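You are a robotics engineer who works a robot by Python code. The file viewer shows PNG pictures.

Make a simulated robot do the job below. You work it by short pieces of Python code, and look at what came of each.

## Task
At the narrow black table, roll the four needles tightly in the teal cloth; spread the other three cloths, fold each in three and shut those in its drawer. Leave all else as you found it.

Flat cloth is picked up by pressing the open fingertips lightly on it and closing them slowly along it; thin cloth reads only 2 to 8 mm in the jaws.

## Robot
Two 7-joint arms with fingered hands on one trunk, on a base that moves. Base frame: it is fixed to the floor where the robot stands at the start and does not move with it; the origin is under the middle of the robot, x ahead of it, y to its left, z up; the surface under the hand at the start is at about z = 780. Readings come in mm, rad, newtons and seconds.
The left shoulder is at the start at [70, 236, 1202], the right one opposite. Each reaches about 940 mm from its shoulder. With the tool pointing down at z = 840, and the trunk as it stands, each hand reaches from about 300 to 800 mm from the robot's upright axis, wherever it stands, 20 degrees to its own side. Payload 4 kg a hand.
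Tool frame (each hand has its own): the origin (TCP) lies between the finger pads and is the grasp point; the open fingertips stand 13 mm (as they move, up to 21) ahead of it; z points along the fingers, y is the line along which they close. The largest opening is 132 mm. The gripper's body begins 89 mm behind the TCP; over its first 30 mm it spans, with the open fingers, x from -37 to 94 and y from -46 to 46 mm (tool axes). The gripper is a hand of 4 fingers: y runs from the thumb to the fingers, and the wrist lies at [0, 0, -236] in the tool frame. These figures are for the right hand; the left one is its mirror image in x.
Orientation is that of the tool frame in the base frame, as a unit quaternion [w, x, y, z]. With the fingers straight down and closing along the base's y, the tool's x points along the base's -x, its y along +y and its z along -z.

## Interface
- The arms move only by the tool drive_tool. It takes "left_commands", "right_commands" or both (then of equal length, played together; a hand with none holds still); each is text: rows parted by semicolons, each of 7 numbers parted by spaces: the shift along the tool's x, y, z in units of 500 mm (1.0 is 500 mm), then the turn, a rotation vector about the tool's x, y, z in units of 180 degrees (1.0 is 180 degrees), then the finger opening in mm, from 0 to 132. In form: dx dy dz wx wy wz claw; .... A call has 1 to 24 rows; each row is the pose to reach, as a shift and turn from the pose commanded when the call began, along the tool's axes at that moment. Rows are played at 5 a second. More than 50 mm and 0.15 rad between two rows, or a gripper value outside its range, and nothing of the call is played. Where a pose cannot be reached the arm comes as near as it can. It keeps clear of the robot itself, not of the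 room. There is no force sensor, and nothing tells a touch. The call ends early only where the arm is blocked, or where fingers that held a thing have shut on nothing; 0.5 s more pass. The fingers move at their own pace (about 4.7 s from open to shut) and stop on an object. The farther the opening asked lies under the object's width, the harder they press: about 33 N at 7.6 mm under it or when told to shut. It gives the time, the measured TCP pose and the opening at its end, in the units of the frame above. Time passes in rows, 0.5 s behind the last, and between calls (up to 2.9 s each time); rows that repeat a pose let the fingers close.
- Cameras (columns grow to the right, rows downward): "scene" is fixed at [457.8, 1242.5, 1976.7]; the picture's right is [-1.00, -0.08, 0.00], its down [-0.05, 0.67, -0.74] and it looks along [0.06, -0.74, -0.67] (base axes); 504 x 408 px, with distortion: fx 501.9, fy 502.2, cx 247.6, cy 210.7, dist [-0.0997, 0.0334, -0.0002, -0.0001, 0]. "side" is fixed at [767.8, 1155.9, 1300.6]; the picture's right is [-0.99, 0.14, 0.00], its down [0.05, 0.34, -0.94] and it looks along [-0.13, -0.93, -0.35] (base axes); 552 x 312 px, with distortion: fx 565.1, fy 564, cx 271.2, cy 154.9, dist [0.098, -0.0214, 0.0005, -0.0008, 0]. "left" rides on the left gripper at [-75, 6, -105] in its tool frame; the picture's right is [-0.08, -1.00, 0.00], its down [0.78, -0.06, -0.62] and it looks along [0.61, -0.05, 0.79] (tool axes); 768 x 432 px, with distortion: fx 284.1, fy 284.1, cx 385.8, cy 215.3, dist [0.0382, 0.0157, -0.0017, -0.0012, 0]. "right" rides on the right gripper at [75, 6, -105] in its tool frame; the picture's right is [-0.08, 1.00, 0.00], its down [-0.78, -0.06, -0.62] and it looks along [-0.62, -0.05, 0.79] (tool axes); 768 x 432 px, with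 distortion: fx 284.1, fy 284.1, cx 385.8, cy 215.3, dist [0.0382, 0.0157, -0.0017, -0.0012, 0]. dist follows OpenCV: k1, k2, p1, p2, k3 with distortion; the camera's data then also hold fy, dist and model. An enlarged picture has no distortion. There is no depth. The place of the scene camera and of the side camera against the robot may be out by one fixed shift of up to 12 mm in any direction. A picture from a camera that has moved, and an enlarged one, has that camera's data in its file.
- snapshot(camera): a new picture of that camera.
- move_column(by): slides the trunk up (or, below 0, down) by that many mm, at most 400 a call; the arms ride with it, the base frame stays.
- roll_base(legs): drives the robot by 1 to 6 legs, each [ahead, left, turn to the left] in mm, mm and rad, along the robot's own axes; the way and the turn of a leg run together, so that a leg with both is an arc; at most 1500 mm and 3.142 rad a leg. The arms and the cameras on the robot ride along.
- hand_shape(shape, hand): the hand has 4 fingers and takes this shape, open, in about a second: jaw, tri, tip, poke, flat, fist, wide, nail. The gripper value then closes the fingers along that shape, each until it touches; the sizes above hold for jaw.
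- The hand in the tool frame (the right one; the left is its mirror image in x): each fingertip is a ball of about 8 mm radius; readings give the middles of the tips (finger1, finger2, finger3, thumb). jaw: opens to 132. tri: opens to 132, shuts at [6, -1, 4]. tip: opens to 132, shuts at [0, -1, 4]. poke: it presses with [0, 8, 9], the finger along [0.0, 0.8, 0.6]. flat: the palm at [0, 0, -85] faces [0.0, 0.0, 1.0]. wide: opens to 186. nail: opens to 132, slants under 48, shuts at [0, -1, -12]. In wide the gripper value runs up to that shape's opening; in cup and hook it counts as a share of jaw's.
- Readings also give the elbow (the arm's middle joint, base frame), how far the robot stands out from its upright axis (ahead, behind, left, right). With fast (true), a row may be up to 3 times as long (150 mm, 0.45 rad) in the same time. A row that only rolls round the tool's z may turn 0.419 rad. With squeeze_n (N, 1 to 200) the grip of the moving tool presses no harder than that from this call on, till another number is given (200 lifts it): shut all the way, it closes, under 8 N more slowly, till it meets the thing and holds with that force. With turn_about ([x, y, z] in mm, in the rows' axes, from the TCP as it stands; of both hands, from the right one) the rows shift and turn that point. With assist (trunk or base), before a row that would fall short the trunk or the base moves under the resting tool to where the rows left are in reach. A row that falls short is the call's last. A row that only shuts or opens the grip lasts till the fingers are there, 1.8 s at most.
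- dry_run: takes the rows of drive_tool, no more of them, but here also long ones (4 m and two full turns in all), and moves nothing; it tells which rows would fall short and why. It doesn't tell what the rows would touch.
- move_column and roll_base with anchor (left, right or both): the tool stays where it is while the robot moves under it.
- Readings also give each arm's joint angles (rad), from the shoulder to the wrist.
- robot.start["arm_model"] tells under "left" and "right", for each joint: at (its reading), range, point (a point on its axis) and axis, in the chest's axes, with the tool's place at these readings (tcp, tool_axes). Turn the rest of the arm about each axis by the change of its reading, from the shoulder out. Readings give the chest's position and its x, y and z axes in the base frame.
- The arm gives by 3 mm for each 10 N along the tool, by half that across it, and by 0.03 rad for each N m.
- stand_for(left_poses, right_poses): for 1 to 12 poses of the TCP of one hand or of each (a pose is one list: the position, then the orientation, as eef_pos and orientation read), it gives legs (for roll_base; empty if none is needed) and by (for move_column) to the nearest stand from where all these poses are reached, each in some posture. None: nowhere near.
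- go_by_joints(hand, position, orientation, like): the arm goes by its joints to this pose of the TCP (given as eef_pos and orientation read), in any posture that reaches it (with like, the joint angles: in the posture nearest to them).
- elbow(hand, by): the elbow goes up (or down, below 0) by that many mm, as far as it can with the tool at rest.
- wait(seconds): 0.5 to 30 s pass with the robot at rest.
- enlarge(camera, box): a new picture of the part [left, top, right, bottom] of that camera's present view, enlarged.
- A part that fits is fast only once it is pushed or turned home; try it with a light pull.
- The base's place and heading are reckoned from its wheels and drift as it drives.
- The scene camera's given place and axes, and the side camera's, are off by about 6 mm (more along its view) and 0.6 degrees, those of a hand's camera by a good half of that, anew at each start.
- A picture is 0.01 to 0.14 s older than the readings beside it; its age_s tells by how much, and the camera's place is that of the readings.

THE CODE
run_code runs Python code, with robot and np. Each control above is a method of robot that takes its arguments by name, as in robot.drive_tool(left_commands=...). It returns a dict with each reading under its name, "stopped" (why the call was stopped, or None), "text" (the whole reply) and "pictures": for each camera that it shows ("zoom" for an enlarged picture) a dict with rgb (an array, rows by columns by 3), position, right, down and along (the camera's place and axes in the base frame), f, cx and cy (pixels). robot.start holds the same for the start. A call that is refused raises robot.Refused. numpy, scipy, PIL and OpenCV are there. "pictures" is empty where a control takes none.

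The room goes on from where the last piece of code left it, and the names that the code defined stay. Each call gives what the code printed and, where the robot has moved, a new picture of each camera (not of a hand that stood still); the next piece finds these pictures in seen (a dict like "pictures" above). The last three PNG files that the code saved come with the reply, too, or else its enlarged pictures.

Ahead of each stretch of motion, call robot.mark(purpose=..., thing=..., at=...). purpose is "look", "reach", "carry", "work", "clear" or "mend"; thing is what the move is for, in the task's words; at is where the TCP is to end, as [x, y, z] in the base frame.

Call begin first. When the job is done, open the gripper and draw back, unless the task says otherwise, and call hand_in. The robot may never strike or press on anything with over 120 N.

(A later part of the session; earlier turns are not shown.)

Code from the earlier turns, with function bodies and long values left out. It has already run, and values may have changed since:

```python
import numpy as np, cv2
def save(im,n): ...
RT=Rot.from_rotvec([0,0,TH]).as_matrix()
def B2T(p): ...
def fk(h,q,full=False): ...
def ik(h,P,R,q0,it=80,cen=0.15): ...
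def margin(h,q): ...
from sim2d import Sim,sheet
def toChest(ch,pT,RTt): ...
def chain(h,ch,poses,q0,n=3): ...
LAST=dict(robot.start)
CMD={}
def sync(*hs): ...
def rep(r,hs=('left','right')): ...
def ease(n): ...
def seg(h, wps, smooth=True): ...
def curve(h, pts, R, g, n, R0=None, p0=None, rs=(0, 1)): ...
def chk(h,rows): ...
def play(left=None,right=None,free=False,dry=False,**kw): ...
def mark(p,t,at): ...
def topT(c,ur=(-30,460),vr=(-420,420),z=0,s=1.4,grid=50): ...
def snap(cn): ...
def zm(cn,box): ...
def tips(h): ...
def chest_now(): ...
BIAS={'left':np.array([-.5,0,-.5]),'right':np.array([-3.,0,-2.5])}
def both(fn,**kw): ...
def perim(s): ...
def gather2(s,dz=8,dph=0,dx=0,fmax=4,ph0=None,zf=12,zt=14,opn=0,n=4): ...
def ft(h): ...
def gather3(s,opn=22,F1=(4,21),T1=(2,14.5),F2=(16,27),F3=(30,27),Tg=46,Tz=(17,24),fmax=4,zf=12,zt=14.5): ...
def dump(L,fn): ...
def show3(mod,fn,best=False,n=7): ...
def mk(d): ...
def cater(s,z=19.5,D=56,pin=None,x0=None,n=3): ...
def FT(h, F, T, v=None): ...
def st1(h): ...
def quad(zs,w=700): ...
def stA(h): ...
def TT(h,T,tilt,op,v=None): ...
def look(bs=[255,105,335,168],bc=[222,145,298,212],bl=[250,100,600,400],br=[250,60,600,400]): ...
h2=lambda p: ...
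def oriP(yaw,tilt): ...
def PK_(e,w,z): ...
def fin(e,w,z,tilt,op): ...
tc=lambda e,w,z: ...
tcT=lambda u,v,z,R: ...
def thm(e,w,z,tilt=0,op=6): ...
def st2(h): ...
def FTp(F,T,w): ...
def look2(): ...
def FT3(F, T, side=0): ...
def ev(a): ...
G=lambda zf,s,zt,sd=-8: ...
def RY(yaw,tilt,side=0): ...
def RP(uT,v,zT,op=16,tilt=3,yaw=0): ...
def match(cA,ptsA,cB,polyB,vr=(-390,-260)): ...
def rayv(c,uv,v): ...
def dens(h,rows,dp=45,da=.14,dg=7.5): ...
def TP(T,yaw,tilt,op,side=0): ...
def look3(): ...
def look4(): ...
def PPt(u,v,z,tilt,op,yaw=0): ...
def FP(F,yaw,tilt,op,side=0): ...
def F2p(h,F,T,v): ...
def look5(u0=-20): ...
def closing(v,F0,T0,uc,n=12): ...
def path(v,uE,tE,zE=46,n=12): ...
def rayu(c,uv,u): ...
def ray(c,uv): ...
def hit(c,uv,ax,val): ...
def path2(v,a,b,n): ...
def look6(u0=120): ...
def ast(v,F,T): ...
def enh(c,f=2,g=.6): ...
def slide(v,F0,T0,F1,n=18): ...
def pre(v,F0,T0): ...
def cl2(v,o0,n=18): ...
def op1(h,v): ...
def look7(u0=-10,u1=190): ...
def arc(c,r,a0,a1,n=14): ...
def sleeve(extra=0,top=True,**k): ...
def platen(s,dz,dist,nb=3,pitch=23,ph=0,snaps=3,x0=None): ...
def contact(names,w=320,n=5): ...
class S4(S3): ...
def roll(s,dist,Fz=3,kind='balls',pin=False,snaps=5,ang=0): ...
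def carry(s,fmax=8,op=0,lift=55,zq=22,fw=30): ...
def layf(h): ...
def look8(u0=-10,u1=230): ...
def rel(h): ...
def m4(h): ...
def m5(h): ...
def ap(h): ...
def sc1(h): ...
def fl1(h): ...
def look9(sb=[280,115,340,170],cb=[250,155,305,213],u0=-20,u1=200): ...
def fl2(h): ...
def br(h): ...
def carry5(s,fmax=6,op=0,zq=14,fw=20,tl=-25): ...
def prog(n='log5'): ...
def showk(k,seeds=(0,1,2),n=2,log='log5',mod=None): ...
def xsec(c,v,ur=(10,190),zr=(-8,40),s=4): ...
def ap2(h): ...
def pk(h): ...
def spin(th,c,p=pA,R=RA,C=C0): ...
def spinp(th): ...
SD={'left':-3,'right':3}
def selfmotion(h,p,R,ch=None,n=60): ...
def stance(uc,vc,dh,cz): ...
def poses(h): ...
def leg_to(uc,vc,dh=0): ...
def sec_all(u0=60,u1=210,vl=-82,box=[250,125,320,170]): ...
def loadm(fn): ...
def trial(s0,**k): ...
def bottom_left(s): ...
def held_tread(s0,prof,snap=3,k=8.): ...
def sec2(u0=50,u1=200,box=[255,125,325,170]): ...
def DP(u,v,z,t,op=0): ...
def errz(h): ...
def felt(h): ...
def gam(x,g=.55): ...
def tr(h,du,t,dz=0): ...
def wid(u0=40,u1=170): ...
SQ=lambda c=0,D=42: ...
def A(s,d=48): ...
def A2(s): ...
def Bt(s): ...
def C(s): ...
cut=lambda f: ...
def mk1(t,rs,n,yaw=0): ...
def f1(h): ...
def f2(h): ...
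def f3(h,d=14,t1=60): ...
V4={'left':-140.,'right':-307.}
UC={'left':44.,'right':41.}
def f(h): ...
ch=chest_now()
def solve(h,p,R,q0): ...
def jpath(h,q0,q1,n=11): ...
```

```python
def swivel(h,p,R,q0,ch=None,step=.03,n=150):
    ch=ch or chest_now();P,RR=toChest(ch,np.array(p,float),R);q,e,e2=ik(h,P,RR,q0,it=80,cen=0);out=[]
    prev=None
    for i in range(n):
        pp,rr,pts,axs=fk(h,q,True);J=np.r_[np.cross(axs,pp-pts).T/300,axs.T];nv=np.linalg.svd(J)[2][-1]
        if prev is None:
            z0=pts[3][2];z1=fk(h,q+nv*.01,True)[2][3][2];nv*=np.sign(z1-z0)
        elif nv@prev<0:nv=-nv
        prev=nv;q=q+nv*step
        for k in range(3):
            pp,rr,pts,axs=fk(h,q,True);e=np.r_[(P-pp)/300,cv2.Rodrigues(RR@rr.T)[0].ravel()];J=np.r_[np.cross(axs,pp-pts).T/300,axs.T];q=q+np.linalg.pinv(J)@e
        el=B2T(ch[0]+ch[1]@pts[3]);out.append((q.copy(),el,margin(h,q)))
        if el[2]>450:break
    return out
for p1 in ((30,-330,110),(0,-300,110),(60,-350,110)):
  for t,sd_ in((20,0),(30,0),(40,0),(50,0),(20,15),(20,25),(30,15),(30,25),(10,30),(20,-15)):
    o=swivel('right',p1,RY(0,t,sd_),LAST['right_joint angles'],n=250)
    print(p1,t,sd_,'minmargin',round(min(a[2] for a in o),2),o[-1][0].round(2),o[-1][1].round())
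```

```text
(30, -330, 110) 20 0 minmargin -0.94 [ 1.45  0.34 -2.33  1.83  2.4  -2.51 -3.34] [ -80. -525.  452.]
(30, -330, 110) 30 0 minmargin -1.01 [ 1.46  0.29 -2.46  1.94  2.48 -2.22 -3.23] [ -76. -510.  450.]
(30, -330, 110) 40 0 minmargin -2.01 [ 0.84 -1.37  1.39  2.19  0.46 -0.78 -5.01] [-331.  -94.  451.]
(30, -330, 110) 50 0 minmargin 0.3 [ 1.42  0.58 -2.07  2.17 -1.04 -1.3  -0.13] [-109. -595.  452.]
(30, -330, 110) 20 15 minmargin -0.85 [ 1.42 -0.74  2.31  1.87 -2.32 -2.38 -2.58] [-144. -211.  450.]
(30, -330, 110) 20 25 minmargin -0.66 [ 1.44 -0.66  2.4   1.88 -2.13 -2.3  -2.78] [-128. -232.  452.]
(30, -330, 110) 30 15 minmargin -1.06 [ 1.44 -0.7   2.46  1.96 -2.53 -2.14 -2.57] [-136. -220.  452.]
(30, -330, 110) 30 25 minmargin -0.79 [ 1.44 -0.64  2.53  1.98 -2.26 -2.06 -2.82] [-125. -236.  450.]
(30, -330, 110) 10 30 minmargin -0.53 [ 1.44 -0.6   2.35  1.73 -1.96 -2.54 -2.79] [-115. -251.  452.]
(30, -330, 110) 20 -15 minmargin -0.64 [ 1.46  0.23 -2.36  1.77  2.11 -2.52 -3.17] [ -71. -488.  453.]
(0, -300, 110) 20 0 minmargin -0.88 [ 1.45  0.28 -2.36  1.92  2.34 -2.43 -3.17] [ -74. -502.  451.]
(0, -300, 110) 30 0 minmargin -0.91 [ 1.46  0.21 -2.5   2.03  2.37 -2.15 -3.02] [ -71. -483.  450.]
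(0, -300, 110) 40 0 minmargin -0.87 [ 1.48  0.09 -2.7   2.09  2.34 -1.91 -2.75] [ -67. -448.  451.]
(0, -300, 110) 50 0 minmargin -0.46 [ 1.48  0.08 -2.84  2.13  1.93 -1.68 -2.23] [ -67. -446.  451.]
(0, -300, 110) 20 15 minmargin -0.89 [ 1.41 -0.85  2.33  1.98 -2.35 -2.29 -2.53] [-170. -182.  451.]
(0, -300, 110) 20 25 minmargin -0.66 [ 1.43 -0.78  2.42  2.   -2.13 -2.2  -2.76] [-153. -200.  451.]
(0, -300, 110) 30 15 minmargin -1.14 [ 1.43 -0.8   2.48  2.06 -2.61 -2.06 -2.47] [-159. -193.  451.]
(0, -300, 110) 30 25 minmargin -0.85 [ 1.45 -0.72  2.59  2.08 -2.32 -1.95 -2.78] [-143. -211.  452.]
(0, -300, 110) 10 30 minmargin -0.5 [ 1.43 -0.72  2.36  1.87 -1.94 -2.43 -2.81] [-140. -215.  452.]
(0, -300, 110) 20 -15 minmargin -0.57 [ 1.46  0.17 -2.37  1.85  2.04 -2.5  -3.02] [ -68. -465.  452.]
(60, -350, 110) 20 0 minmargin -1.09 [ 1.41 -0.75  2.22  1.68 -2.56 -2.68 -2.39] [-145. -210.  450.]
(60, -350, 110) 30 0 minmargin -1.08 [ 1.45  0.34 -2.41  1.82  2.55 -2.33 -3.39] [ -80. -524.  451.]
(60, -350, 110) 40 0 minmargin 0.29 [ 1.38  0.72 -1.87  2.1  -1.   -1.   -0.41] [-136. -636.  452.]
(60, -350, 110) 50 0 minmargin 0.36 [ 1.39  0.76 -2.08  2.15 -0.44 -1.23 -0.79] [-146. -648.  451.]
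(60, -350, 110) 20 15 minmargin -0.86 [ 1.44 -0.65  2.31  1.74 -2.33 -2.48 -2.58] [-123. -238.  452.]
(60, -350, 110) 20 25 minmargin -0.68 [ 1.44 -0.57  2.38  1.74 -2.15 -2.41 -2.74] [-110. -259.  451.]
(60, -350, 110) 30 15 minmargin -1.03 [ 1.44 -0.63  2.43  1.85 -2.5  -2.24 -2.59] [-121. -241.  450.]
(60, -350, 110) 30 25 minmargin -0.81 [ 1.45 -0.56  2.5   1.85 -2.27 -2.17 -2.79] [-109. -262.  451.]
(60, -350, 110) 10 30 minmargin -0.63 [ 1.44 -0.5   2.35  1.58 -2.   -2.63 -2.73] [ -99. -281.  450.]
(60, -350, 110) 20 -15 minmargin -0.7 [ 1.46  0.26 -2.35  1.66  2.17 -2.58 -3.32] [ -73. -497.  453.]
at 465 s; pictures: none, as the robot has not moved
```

```python
p0=CMD['right'][0]
rr=curve('right',[p0+[0,0,35],[68,-325,90],[45,-345,118]],RY(0,50),61,16,rs=(.22,1))
p1,R1,_=FT3((82-44,-216,12),(82+44,-216,12))
ll=seg('left',[(None,None,70,2)])+curve('left',[p1],R1,70,8)
for D in np.r_[np.linspace(88,45,9)[1:],45,45]: ll.append(FT3((81-D/2,-216,11),(81+D/2,-216,11)))
play(left=ll,right=rr,dry=True)
```

```text
{'left': array([11.729,  0.002]), 'right': array([10.009,  0.071])} 20
every row is in reach
left fingertips at the last pose, as now bent (base frame): [[468.0, -213.0, 808.0], [465.0, -236.0, 807.0], [464.0, -259.0, 807.0], [544.0, -242.0, 807.0]]
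right fingertips at the last pose, as now bent (base frame): [[438.0, -386.0, 884.0], [439.0, -363.0, 883.0], [442.0, -340.0, 884.0], [489.0, -367.0, 944.0]]
at 465 s; pictures: scene, side
```

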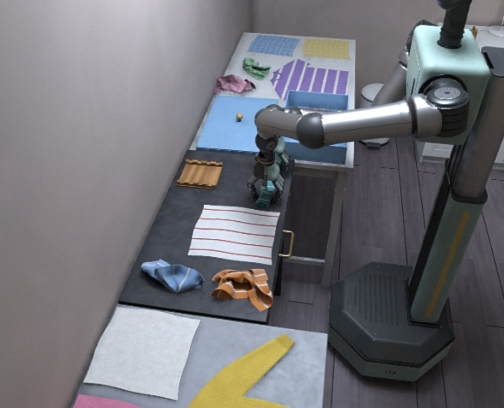

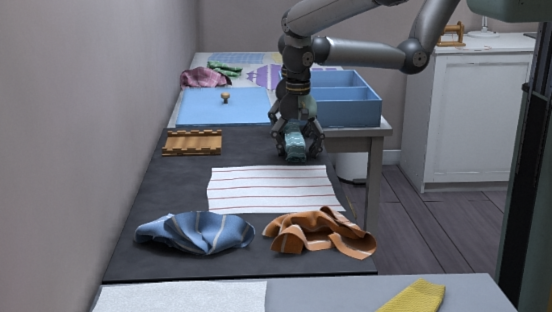

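```python
rr=curve('right',[p0+[0,0,35],[68,-327,90],[45,-348,118]],RY(0,50),61,13,rs=(.25,1))
ll=seg('left',[(None,None,70,4)])+curve('left',[p1],R1,70,9)
for D in np.r_[np.linspace(88,45,9)[1:],45]: ll.append(FT3((81-D/2,-216,11),(81+D/2,-216,11)))
print(chk('right',rr))
mark('work','teal cloth roll',[81,-216,16])
r=play(left=ll,right=rr,squeeze_n=8)
print(tips('left').round(1))
```

```text
[12.571  0.091]
left t=471.8 [  80.2 -216.4   16.2] {'tilt': -1.2, 'side': 0.0, 'yaw': 179.7} open 23.5 err [ 0.1 -0.4  0.7] q [ 1.35 -0.04 -1.87  0.96 -1.22  0.   -0.54]
right t=471.8 [  45.1 -348.6  117.4] {'tilt': 49.9, 'side': 0.1, 'yaw': 179.8} open 61.0 err [ 0.1 -0.6 -0.6] q [ 0.6   0.85 -1.41  2.19  0.54 -1.27 -2.2 ]
[[  62.1 -194.1   11.5]
 [  60.4 -215.8   11.7]
 [  59.  -238.9   11.9]
 [  99.1 -216.    12.6]]
at 472 s; pictures: scene, right, left, side
```

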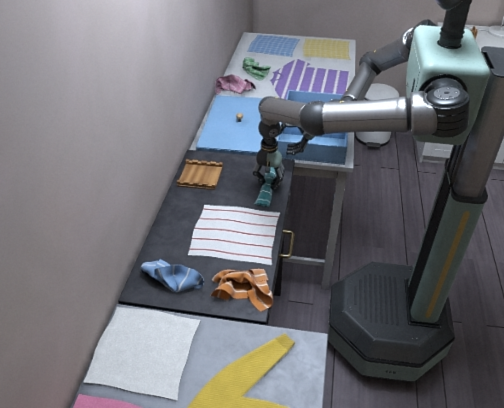

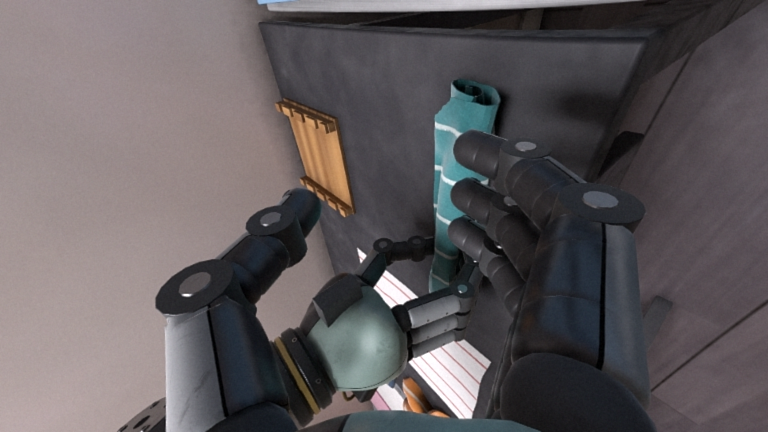

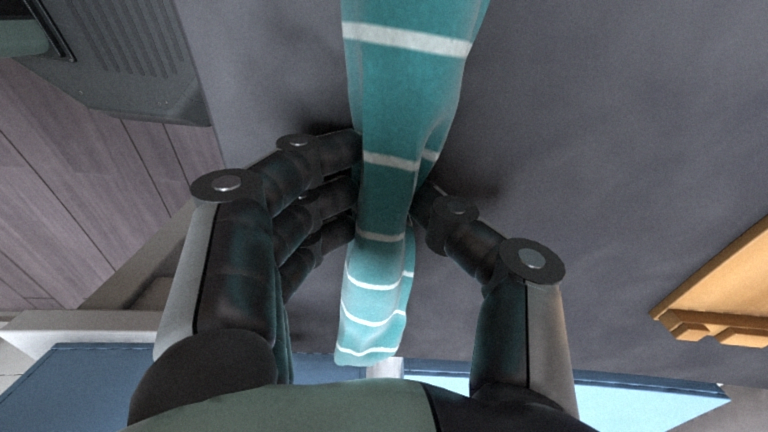

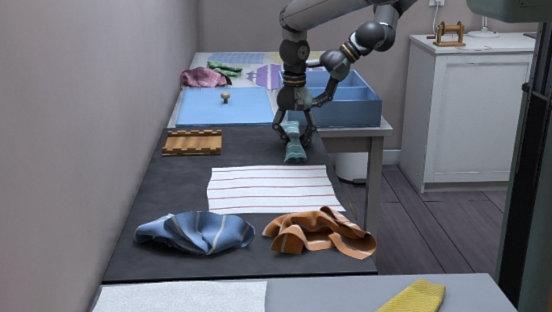

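```python
print(B2T(LAST['right_elbow']).round())
ll=[FT3((81-D/2,-216,z),(81+D/2,-216,z)) for D,z in zip([52,58,64,70,76,78],[11,11,11.5,12,12,13])]
pl=ll[-1][0]
ll+=curve('left',[pl+[0,0,32],[62,-170,78],[45,-112,90]],RY(0,8),56,10,p0=pl,R0=ll[-1][1],rs=(.3,1))
mark('clear','teal cloth roll',[45,-112,90])
r=play(left=ll)
r=robot.elbow(hand='right',by=170);rep(r,['right']);print(B2T(LAST['right_elbow']).round())
cr=zm('right',[400,60,540,200]);sz=zm('side',[270,125,330,170]);sc=zm('scene',[238,155,298,215])
save(quad([cr,sz,sc,snap('right')],700),'z.png')
```

```text
[-268. -671.  311.]
left t=475.6 [  45.  -111.7   89.8] {'tilt': 8.0, 'side': 0.1, 'yaw': -180.0} open 55.6 err [-0.   0.3 -0.2] q [ 1.52  0.39 -1.86  1.7  -1.23 -0.22 -0.27]
right t=477.7 [  44.  -345.9  117.2] {'tilt': 49.8, 'side': 0.1, 'yaw': -179.9} open 61.0 err [-1.   2.1 -0.8] q [ 1.5   0.66 -2.15  2.18 -0.73 -1.24 -0.41]
[-125. -623.  478.]
at 478 s; pictures: scene, left, side, z.png
```

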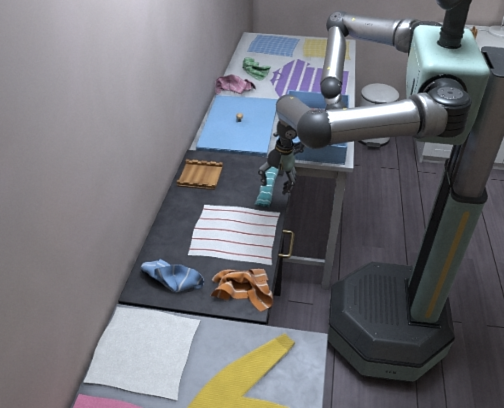

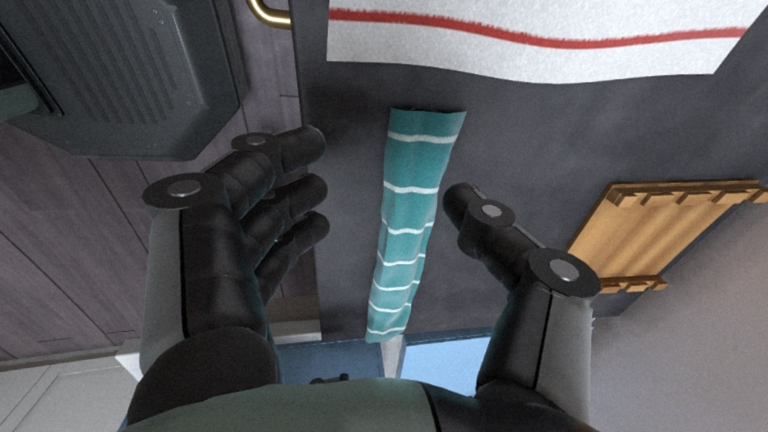

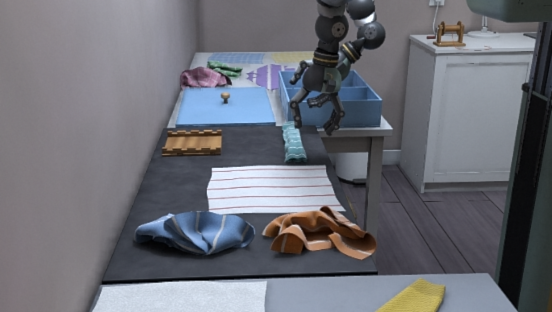

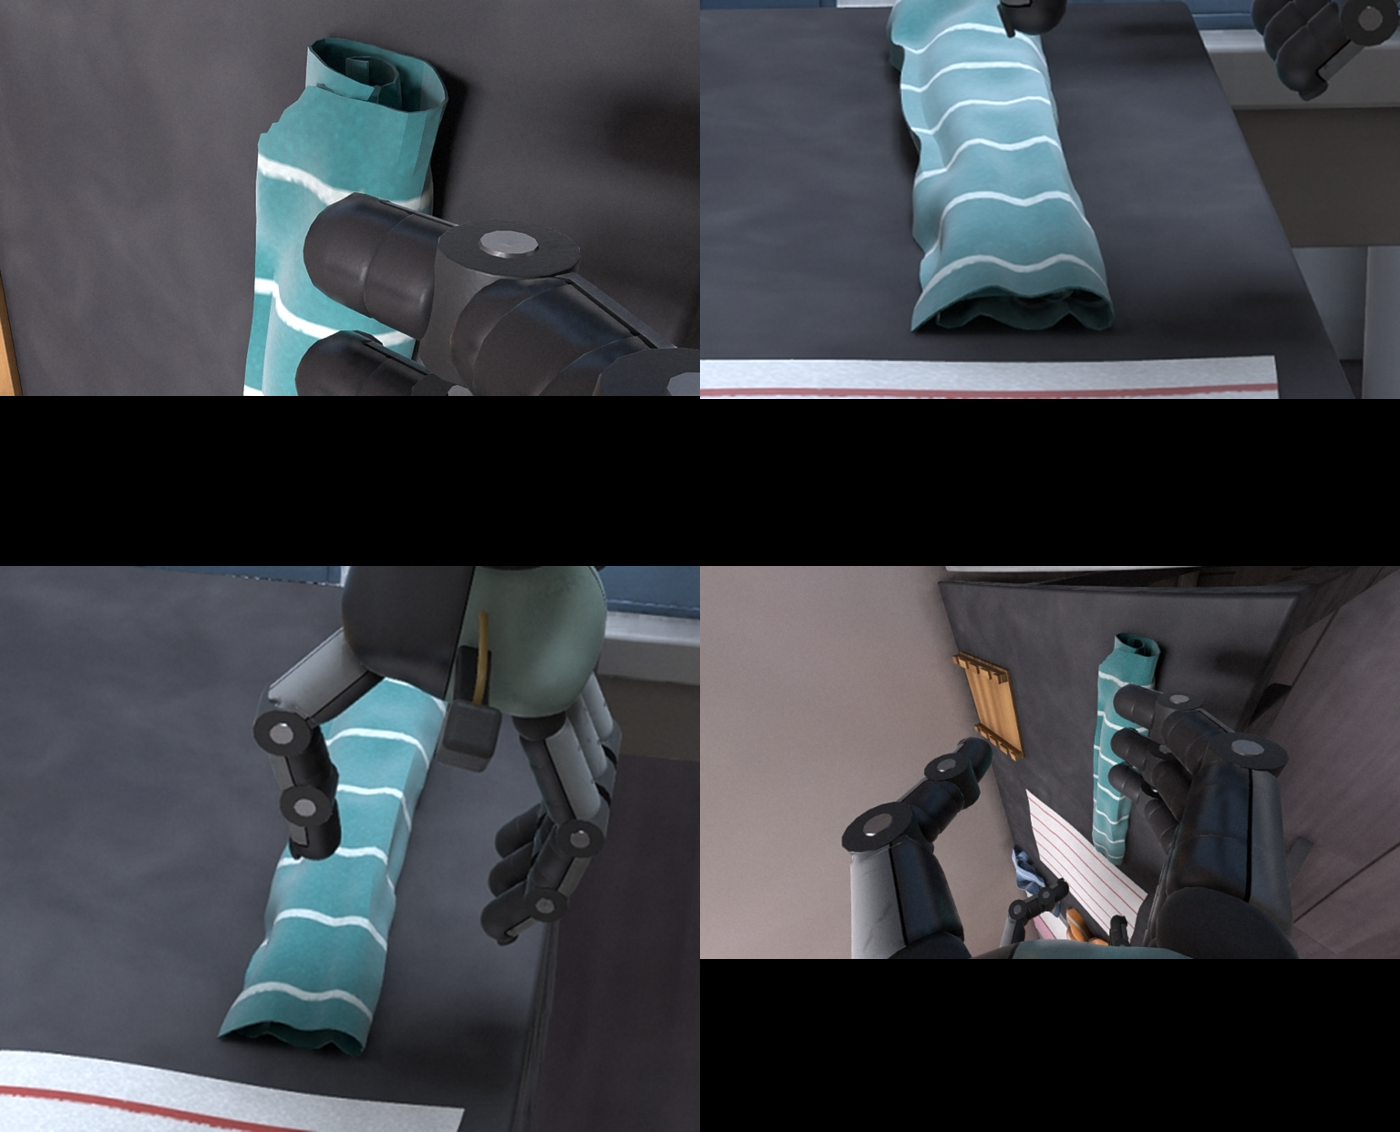

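```python
import types
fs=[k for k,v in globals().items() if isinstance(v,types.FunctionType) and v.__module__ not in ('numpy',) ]
print(fs)
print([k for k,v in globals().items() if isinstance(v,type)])
import os,time; print(os.listdir('.'))
```

```text
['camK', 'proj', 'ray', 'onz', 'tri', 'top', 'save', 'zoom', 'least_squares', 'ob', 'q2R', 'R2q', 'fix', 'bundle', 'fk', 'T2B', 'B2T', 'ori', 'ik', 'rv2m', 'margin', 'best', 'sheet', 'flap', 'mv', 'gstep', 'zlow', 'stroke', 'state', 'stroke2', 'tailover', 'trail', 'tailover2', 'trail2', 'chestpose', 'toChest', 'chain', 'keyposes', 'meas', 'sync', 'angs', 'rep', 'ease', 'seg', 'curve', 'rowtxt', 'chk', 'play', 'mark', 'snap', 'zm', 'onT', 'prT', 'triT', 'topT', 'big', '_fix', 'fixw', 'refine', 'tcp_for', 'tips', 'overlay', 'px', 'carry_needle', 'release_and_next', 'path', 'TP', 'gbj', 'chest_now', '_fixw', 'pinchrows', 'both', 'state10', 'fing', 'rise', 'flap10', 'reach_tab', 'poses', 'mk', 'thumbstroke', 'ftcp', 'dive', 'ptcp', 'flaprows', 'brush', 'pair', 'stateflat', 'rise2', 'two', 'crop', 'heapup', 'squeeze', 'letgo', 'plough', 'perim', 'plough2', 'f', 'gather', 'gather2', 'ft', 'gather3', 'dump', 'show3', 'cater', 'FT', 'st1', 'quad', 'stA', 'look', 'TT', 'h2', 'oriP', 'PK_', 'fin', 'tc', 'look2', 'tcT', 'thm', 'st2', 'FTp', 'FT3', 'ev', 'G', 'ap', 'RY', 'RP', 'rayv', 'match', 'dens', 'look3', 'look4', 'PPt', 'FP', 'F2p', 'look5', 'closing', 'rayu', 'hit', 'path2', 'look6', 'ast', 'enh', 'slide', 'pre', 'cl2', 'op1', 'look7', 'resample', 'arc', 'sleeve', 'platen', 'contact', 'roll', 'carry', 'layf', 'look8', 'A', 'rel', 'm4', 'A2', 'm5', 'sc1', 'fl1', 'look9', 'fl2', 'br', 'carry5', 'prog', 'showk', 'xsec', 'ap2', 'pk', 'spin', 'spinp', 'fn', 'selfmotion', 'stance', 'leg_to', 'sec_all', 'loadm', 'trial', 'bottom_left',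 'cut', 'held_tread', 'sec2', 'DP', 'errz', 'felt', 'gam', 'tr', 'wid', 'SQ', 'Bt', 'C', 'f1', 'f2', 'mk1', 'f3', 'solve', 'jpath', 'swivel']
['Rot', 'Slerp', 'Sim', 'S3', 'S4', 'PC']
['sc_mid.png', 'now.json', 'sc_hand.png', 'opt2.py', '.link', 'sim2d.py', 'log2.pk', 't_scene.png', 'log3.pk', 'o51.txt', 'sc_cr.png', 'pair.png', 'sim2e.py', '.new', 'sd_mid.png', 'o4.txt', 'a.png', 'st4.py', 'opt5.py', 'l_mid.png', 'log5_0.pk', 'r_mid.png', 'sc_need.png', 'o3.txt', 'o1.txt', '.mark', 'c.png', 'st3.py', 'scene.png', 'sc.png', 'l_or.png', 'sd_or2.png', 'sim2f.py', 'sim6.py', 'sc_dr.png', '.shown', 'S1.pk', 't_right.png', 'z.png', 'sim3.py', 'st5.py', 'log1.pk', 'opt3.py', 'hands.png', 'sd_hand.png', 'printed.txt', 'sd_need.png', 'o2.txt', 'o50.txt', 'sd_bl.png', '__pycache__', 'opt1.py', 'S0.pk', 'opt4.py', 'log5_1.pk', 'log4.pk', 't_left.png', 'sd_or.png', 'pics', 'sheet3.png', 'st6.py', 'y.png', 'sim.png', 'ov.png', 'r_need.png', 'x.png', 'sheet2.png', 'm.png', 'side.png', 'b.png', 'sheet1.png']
at 478 s; pictures: none, as the robot has not moved
```

```python
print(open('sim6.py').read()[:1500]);print(os.cpu_count())
print(SD,V4)
```

```text
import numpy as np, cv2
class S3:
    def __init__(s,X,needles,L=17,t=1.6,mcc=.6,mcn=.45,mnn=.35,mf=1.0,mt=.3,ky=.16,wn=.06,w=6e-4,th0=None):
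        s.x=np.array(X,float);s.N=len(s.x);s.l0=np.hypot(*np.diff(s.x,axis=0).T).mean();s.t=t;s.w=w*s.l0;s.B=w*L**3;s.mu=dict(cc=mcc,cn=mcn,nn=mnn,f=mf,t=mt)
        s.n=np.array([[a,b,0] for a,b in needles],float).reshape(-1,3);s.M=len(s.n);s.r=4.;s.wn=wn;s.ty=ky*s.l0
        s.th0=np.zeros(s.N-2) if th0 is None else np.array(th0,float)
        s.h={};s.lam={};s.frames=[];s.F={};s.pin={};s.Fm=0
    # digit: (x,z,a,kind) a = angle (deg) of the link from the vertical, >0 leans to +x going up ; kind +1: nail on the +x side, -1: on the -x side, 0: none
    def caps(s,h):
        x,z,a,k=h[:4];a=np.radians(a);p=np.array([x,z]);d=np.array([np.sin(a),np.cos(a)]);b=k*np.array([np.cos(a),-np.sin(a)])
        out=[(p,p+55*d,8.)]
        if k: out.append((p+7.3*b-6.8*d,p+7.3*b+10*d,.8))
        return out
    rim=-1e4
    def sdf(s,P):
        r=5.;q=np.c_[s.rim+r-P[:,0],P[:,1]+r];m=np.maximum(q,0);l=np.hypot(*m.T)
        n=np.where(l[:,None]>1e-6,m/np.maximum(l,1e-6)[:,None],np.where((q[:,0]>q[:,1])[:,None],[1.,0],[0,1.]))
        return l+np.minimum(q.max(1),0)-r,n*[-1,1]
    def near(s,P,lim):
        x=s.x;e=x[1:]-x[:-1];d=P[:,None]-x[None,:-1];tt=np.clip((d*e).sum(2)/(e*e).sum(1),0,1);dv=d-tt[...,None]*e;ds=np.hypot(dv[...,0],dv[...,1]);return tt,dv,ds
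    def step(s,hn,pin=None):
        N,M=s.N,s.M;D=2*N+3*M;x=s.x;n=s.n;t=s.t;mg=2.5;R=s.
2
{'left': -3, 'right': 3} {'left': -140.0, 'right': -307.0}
at 478 s; pictures: none, as the robot has not moved
```

```python
open('st7.py','w').write('''
import os
os.environ['OMP_NUM_THREADS']='1';os.environ['OPENBLAS_NUM_THREADS']='1'
import numpy as np,copy,cv2
from sim6 import S3,resample,sheet
from st5 import hand
class S8(S3):
    rim=0.
    def caps(s,h):
        x,z,a,k=h[:4];a=np.radians(a);p=np.array([x,z]);d=np.array([np.sin(a),np.cos(a)]);b=k*np.array([np.cos(a),-np.sin(a)])
        return [(p,p+55*d,8.8),(p+6.5*b-7.5*d,p+8.5*b+4*d,.8)]
    def snap(s,txt='',W=300,H=215,sc=1.15,x0=-55):
        im=np.full((H,W,3),255,np.uint8);f=lambda p:(int(((p[0]-x0)*sc)*16),int((H-50-p[1]*sc)*16))
        xr=int((s.rim-x0)*sc);cv2.line(im,(xr,H-50),(W,H-50),(0,0,0),1);cv2.line(im,(xr,H-50),(xr,H),(0,0,0),1);cv2.line(im,(0,0),(0,H),(180,180,180),1)
        for u in range(0,250,50):cv2.line(im,(int((u-x0)*sc),H-50),(int((u-x0)*sc),H-44),(0,0,0),1)
        for k,h in s.h.items():
            for p,q,r in s.caps(h):cv2.line(im,f(p),f(q),(190,190,190) if r>2 else (90,90,90),max(1,int(2*r*sc)),cv2.LINE_AA,4)
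        cv2.polylines(im,[np.array([f(p) for p in s.x],np.int32)],False,(0,130,130),1,cv2.LINE_AA,4)
        for i,c in((0,(255,0,0)),(s.N//3,(0,0,255)),(2*s.N//3,(0,160,0)),(s.N-1,(255,0,255))):cv2.circle(im,f(s.x[i]),35,c,-1,cv2.LINE_AA,4)
        cv2.putText(im,txt,(3,12),0,.4,(0,0,200),1);s.frames.append(im);s.Fm=0
def par(rs):
    U=rs.uniform;return dict(L=U(12,18),t=U(1.5,2.4),mcc=U(.4,.9),mf=U(.9,1.3),mt=U(.2,.4),ky=U(.08,.15))
def flat(seed,u0=19,Len=273):
    k=par(np.random.RandomState(seed));s=S8(np.c_[np.linspace(u0,u0+Len,58),np.full(58,k['t']/2)],[],**k);s.rest(3);return s
def hp(c,a,D):
    u=np.array([np.cos(np.radians(a)),np.sin(np.radians(a))]);c=np.array(c,float);return hand(c-u*D/2,c+u*D/2)
def TK(u,z,t,D): return (u-D/2*np.cos(np.radians(t)),z-D/2*np.sin(np.radians(t)),t,D)
def FK(u,z,t,D): return (u+D/2*np.cos(np.radians(t)),z+D/2*np.sin(np.radians(t)),t,D)
def drv(s,A,B,fmax,st=.9):
    A=np.array(A,float);B=np.array(B,float);n=int(max(5,np.abs((B-A)*[1,1,.5,.7]).max()/st))
    for i in range(1,n+1):
        q=A+(B-A)*i/n;f=min(s.F.get('F',0),s.F.get('T',0))
        s.D=max(q[3],17.,s.D-np.clip((fmax-f)*.15,-.4,1.4))
        s.step(hp(q[:2],q[2],s.D))
    s.K=B
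def run(s,K,snaps=(),fmax=4,st=.9):
    if not s.h: s.K=K[0];s.D=K[0][3];s.h=hp(K[0][:2],K[0][2],K[0][3])
    for i,B in enumerate(K):
        drv(s,s.K,B,fmax,st)
        if i in snaps or i-len(K) in snaps:s.snap()
SC=[(70,30),(66,36),(61,41),(55.5,45),(50,47.5),(44.5,49),(39,49),(34,48),(29.5,46),(26,42),(23,36),(20,29),(18,23),(17,21),(17,20)]
def scoop(s,ins=25,n=1,snaps=(2,9,-1),ut=8):
    e=s.x[:,0].min();z=8.8+n*s.t-.35
    K=[TK(e+ins,z+22,2,70),TK(e+ins,z,2,70),TK(ut,z,26,70)]+[TK(ut,z,t,D) for D,t in SC]
    run(s,K,snaps)
''')
st7=loadm('st7');t0=time.time()
S=[]
for seed in (0,1,2):
    s=st7.flat(seed);st7.scoop(s,ins=27);S.append(s)
print(time.time()-t0)
save(sheet([s.frames for s in S],3),'a.png')
```

```text
1.3971097469329834
at 478 s; pictures: a.png
```

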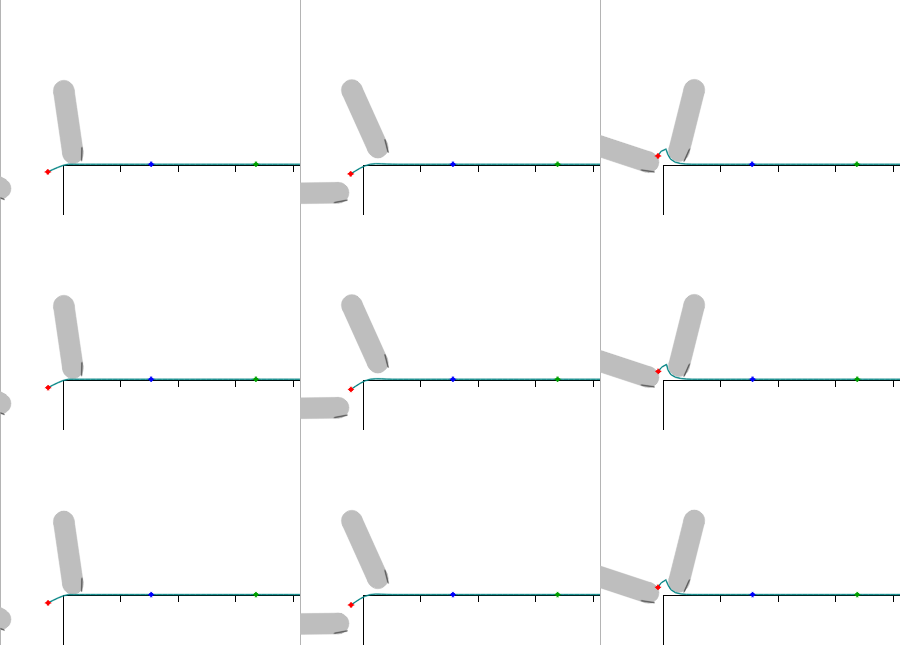

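```python
t_=open('st7.py').read().replace("[1,1,.5,.7]","[1,1,.5,1.6]")
t_+='''
def lay(s,uc,uh,tl=-20,zp=19,snaps=(1,3,5,6),up=1.0):
    # uc: wanted crease place, uh: pinch place at the end
    K=[(-6,35,15,17),(uc-22,62*up,5,17),(uc+5,68*up,0,17),(uc+35,58*up,tl*.4,17),(uh-18,38,tl*.8,17),(uh,zp,tl,17)]
    run(s,K,snaps,st=1.3)
def rel(s,keys,snaps):
    run(s,keys,snaps);s.drop();s.rest(50)
def info(s):
    x=s.x;return 'near %.0f hem %.0f far %.0f H%.0f'%(x[:,0].min(),x[0,0],x[-1,0],x[:,1].max())
'''
open('st7.py','w').write(t_);st7=loadm('st7')
S=[]
for seed in (0,1,2):
    s=st7.flat(seed);st7.scoop(s,ins=27,snaps=(9,-1));S.append(s)
import copy
S2=[]
for s0 in S:
    s=copy.deepcopy(s0)
    st7.run(s,[(-12,30,18,17),(-45,52,12,17),(-35,78,5,17),(0,85,0,17),(40,72,-8,17),(72,48,-15,17),(90,22,-20,17)],(1,3,5,6),st=1.3)
    st7.rel(s,[(98,24,-20,45),(112,30,-15,58),(125,55,-10,58)],(0,1));s.snap(st7.info(s));S2.append(s)
save(sheet([s.frames for s in S2],5),'a.png')
```

```text
at 478 s; pictures: a.png
```

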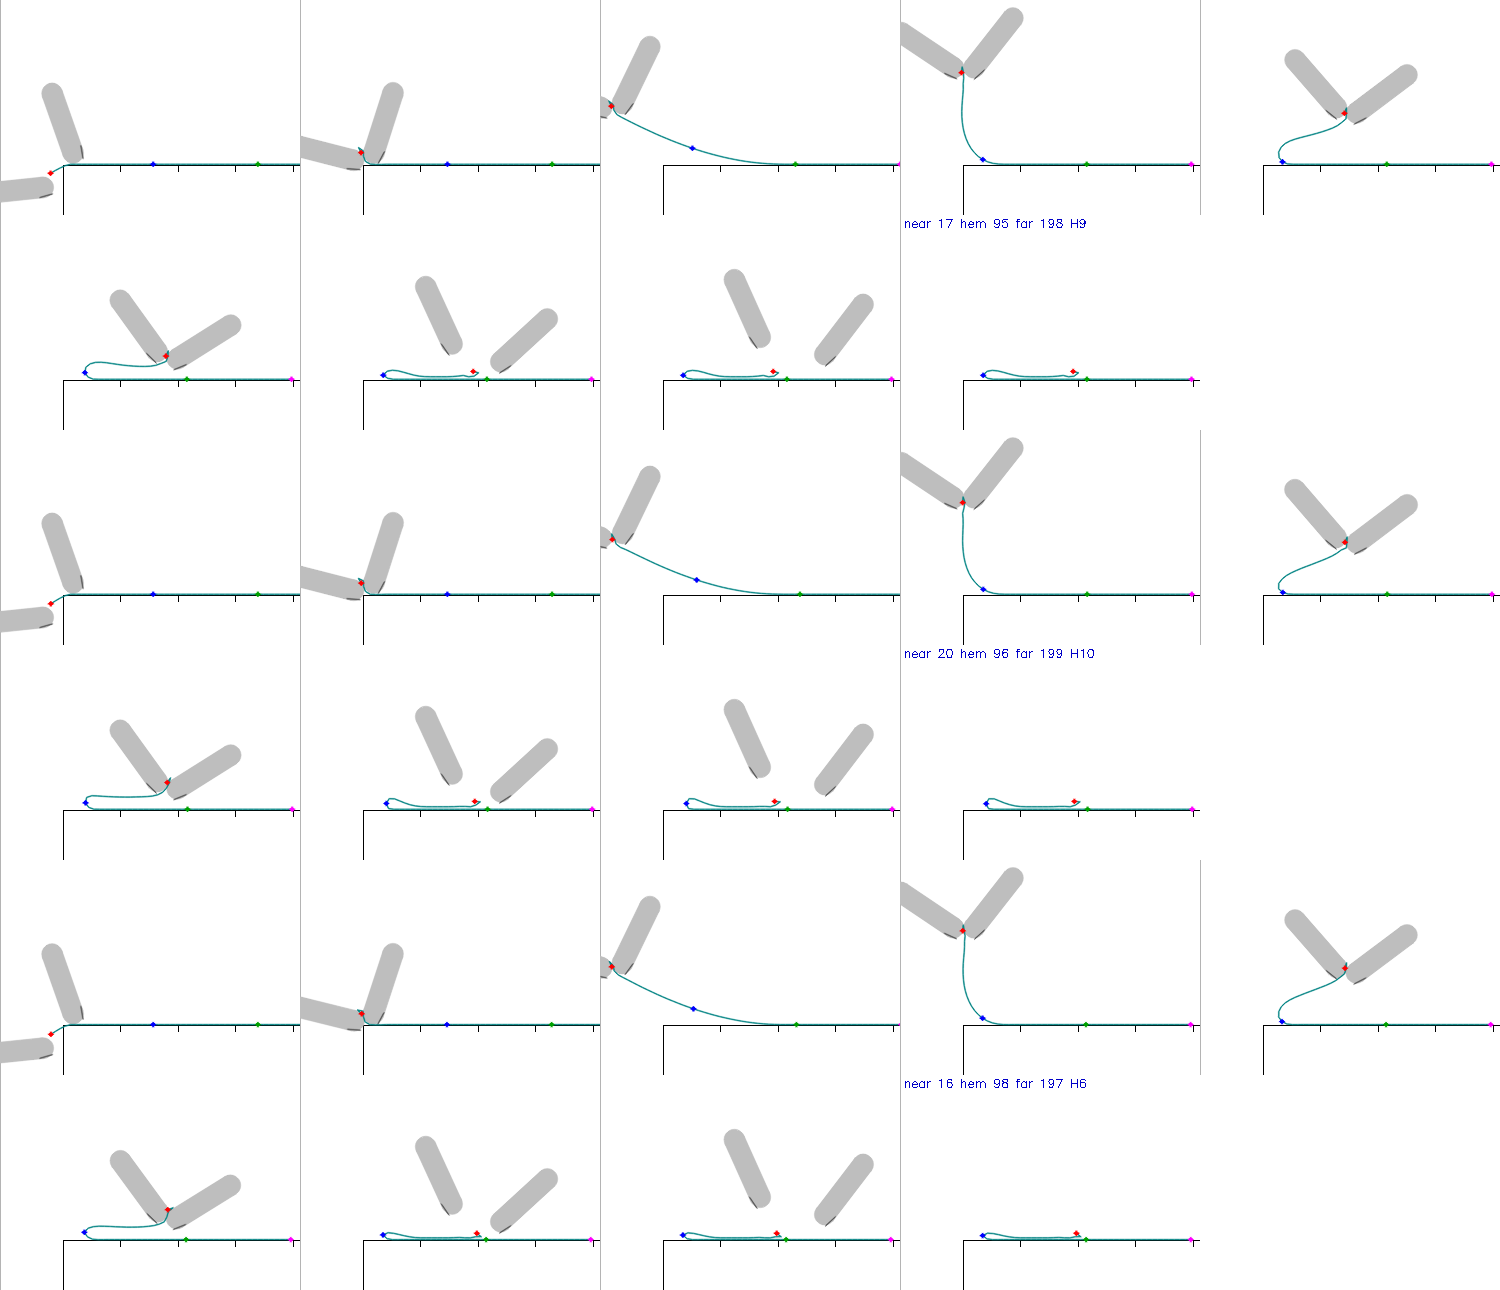

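```python
def CP(u,v,z,t,D=18,side=0,yaw=0):
    # pose from the middle between the two tip centres
    R=RY(yaw,t,side);return np.array([u,v,z],float)-R@np.array([0,-1,4.5]),R,max(D-18,0)
def kp(h,vc=57):
    v=vc+(87 if h=='left' else -87);s=SD[h]
    P=[TP([44,v,10],0,2,52,s),TP([8,v,10],0,30,52,s),TP([8,v,10],0,49,24,s),TP([8,v,10],0,20,0,s),CP(-45,v,52,12),CP(0,v,85,0),CP(90,v,22,-20),CP(112,v,30,-20),CP(125,v,55,-10)]
    return [(p,R) for p,R,g in P]
QU={'left':[1.36,0.24,-1.86,1.36,-1.2,-0.12,-0.44],'right':[1.36,0.3,-1.83,1.28,-1.22,-0.09,-0.58]}
for uc,cz in ((-479,1312),(-450,1312),(-420,1312),(-450,1280),(-420,1280),(-390,1312)):
    ch=stance(uc,57,0,cz)
    for h in ('left',):
        c=chain(h,ch,kp(h),QU[h]);print(uc,cz,[round(float(margin(h,a)),2) if e<2 and e2<1 else -round(e) for a,e,e2 in c],[round(a[3],2) for a,_,_ in c])
sc=zm('scene',[120,190,330,340]);save(topT(sc,(-100,460),(-120,440),0,2.2,50),'a.png')
```

```text
-479 1312 [0.33, 0.55, 0.12, 0.32, 0.27, 0.28, 0.1, -61, 0.21] [np.float64(1.63), np.float64(1.96), np.float64(1.95), np.float64(1.86), np.float64(2.01), np.float64(1.77), np.float64(0.6), np.float64(0.52), np.float64(0.78)]
-450 1312 [0.33, 0.49, 0.18, 0.33, 0.26, 0.28, 0.2, 0.23, 0.23] [np.float64(1.73), np.float64(2.02), np.float64(1.98), np.float64(1.95), np.float64(2.09), np.float64(1.87), np.float64(0.81), np.float64(0.65), np.float64(1.02)]
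-420 1312 [0.31, 0.43, 0.29, 0.3, 0.25, 0.28, 0.23, 0.2, 0.26] [np.float64(1.83), np.float64(2.08), np.float64(2.0), np.float64(2.02), np.float64(2.17), np.float64(1.98), np.float64(1.05), np.float64(0.91), np.float64(1.21)]
-450 1280 [0.3, 0.25, 0.38, 0.28, 0.26, 0.28, 0.21, 0.19, 0.23] [np.float64(1.8), np.float64(2.08), np.float64(2.05), np.float64(2.02), np.float64(2.16), np.float64(1.93), np.float64(0.93), np.float64(0.76), np.float64(1.1)]
-420 1280 [0.3, 0.17, 0.41, 0.26, 0.25, 0.28, 0.23, 0.21, 0.26] [np.float64(1.9), np.float64(2.14), np.float64(2.1), np.float64(2.1), np.float64(2.24), np.float64(2.03), np.float64(1.14), np.float64(1.02), np.float64(1.29)]
-390 1312 [0.3, 0.38, 0.35, 0.25, 0.24, 0.28, 0.25, 0.23, 0.27] [np.float64(1.92), np.float64(2.13), np.float64(2.03), np.float64(2.09), np.float64(2.24), np.float64(2.07), np.float64(1.23), np.float64(1.12), np.float64(1.37)]
at 478 s; pictures: a.png
```

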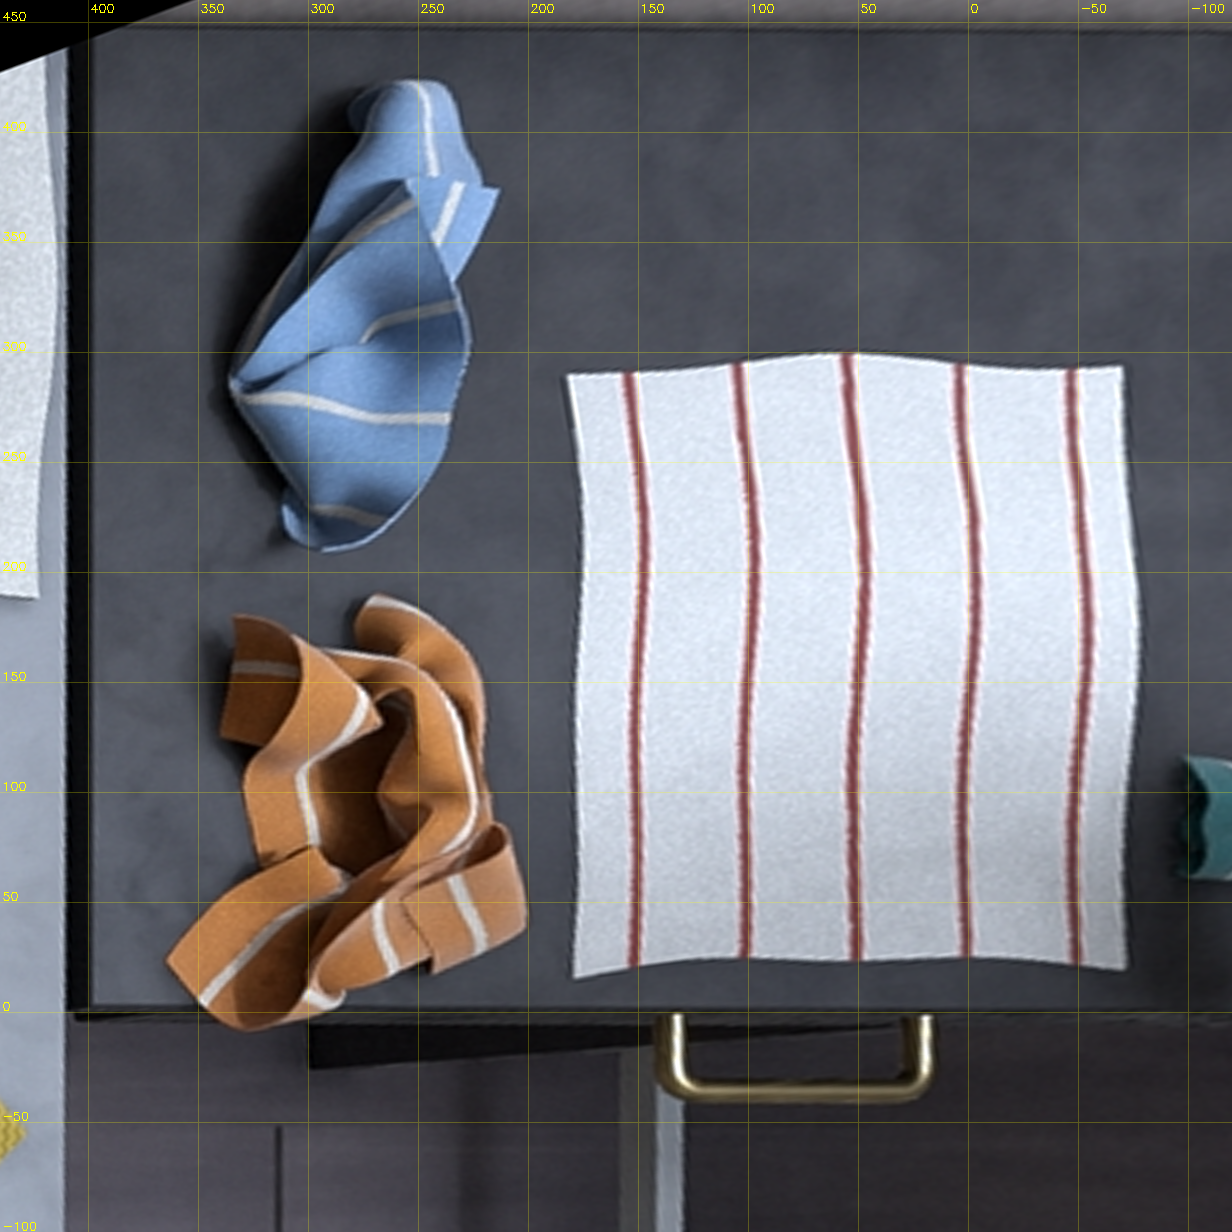

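```python
lg=leg_to(-415,55,0);print(lg)
mark('reach','white cloth',[109,137,90])
r=robot.roll_base(legs=[lg]);rep(r);sync()
print(LAST['robot x, y, heading'],B2T(LAST['chest position']).round(1))
cl=snap('left');cr=snap('right')
save(np.hstack([topT(cl,(-60,320),(-100,260),0,2,50),topT(cr,(-60,320),(-200,160),0,2,50)]),'a.png')
```

```text
[66.24787995022021, 251.83024591963147, 0.001351531278275031]
left t=480.1 [110.6 140.   89.7] {'tilt': 8.1, 'side': 0.2, 'yaw': -179.8} open 55.6 err [ 65.6 252.   -0.3] q [ 1.52  0.39 -1.86  1.7  -1.23 -0.22 -0.27]
right t=480.1 [111.1 -95.7 117.1] {'tilt': 49.8, 'side': 0.1, 'yaw': -179.9} open 61.0 err [ 66.1 252.3  -0.9] q [ 1.49  0.66 -2.14  2.18 -0.74 -1.24 -0.41]
[31.9, 73.6, -0.081] [-411.4   56.1  516.3]
at 480 s; pictures: scene, right, left, side, a.png
```

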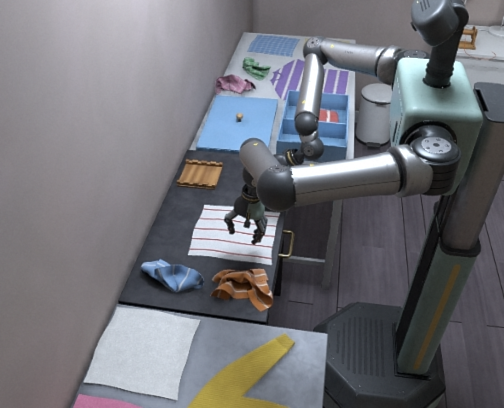

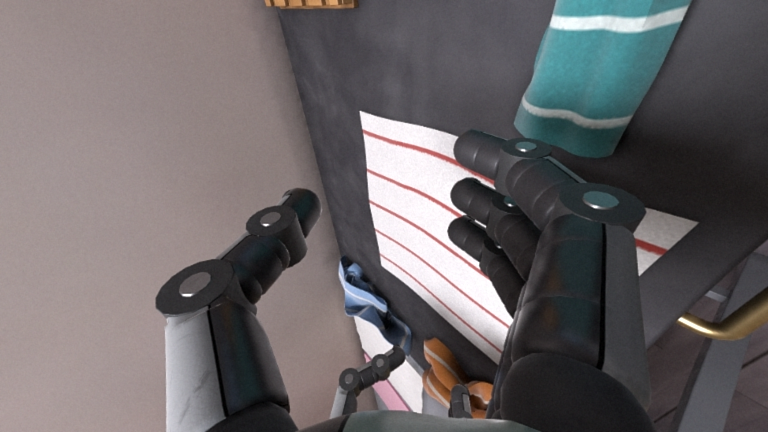

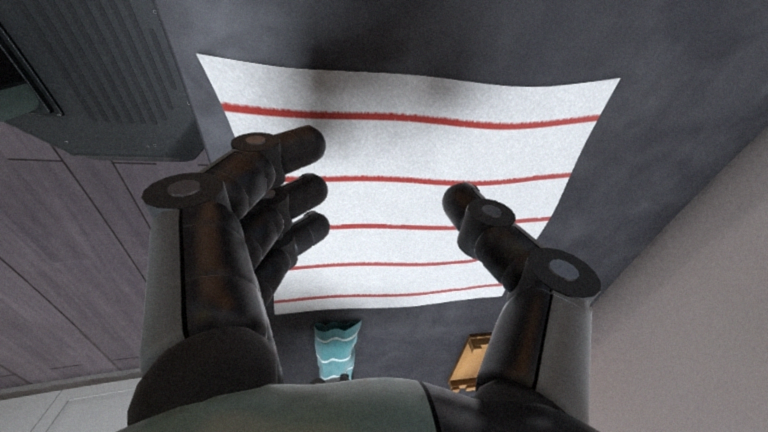

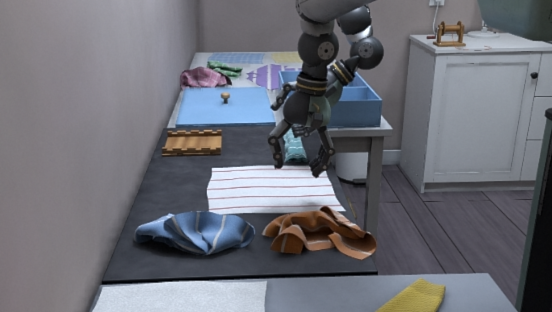

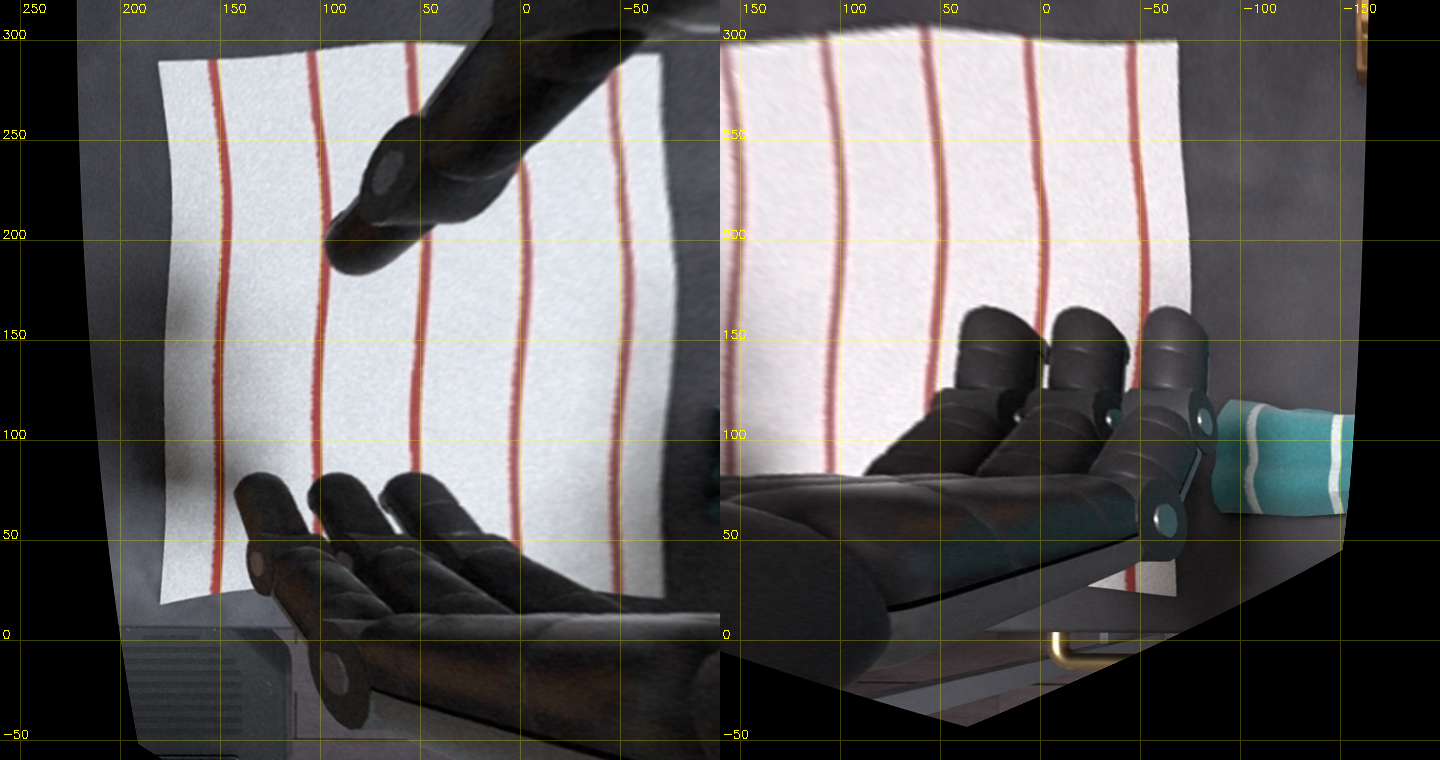

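```python
for h in BIAS: BIAS[h]=BIAS[h]+[-1.5,0,0]
sync()
VW={'left':142.,'right':-32.}
def land_drag(h,v,u0,z,ut=7,n1=13,n2=7,via=None,op=52):
    s=SD[h];p1,R1,_=TP([u0,v,z],0,2,op,s)
    rows=curve(h,([] if via is None else via)+[p1+[2,0,38],p1],R1,op,n1,rs=(0,.8))
    for e in ease(n2): rows.append(TP([u0+(ut-u0)*e,v,z],0,2+24*e,op,s))
    return rows
f=lambda h:land_drag(h,VW[h],53,9.8)
both(f,dry=True)
```

```text
{'left': array([14.383,  0.074]), 'right': array([17.403,  0.08 ])} 20
every row is in reach
left fingertips at the last pose, as now bent (base frame): [[401.0, 149.0, 773.0], [399.0, 126.0, 775.0], [397.0, 103.0, 776.0], [464.0, 122.0, 808.0]]
right fingertips at the last pose, as now bent (base frame): [[383.0, -67.0, 774.0], [384.0, -44.0, 775.0], [386.0, -21.0, 776.0], [454.0, -52.0, 811.0]]
at 480 s; pictures: scene, side
```

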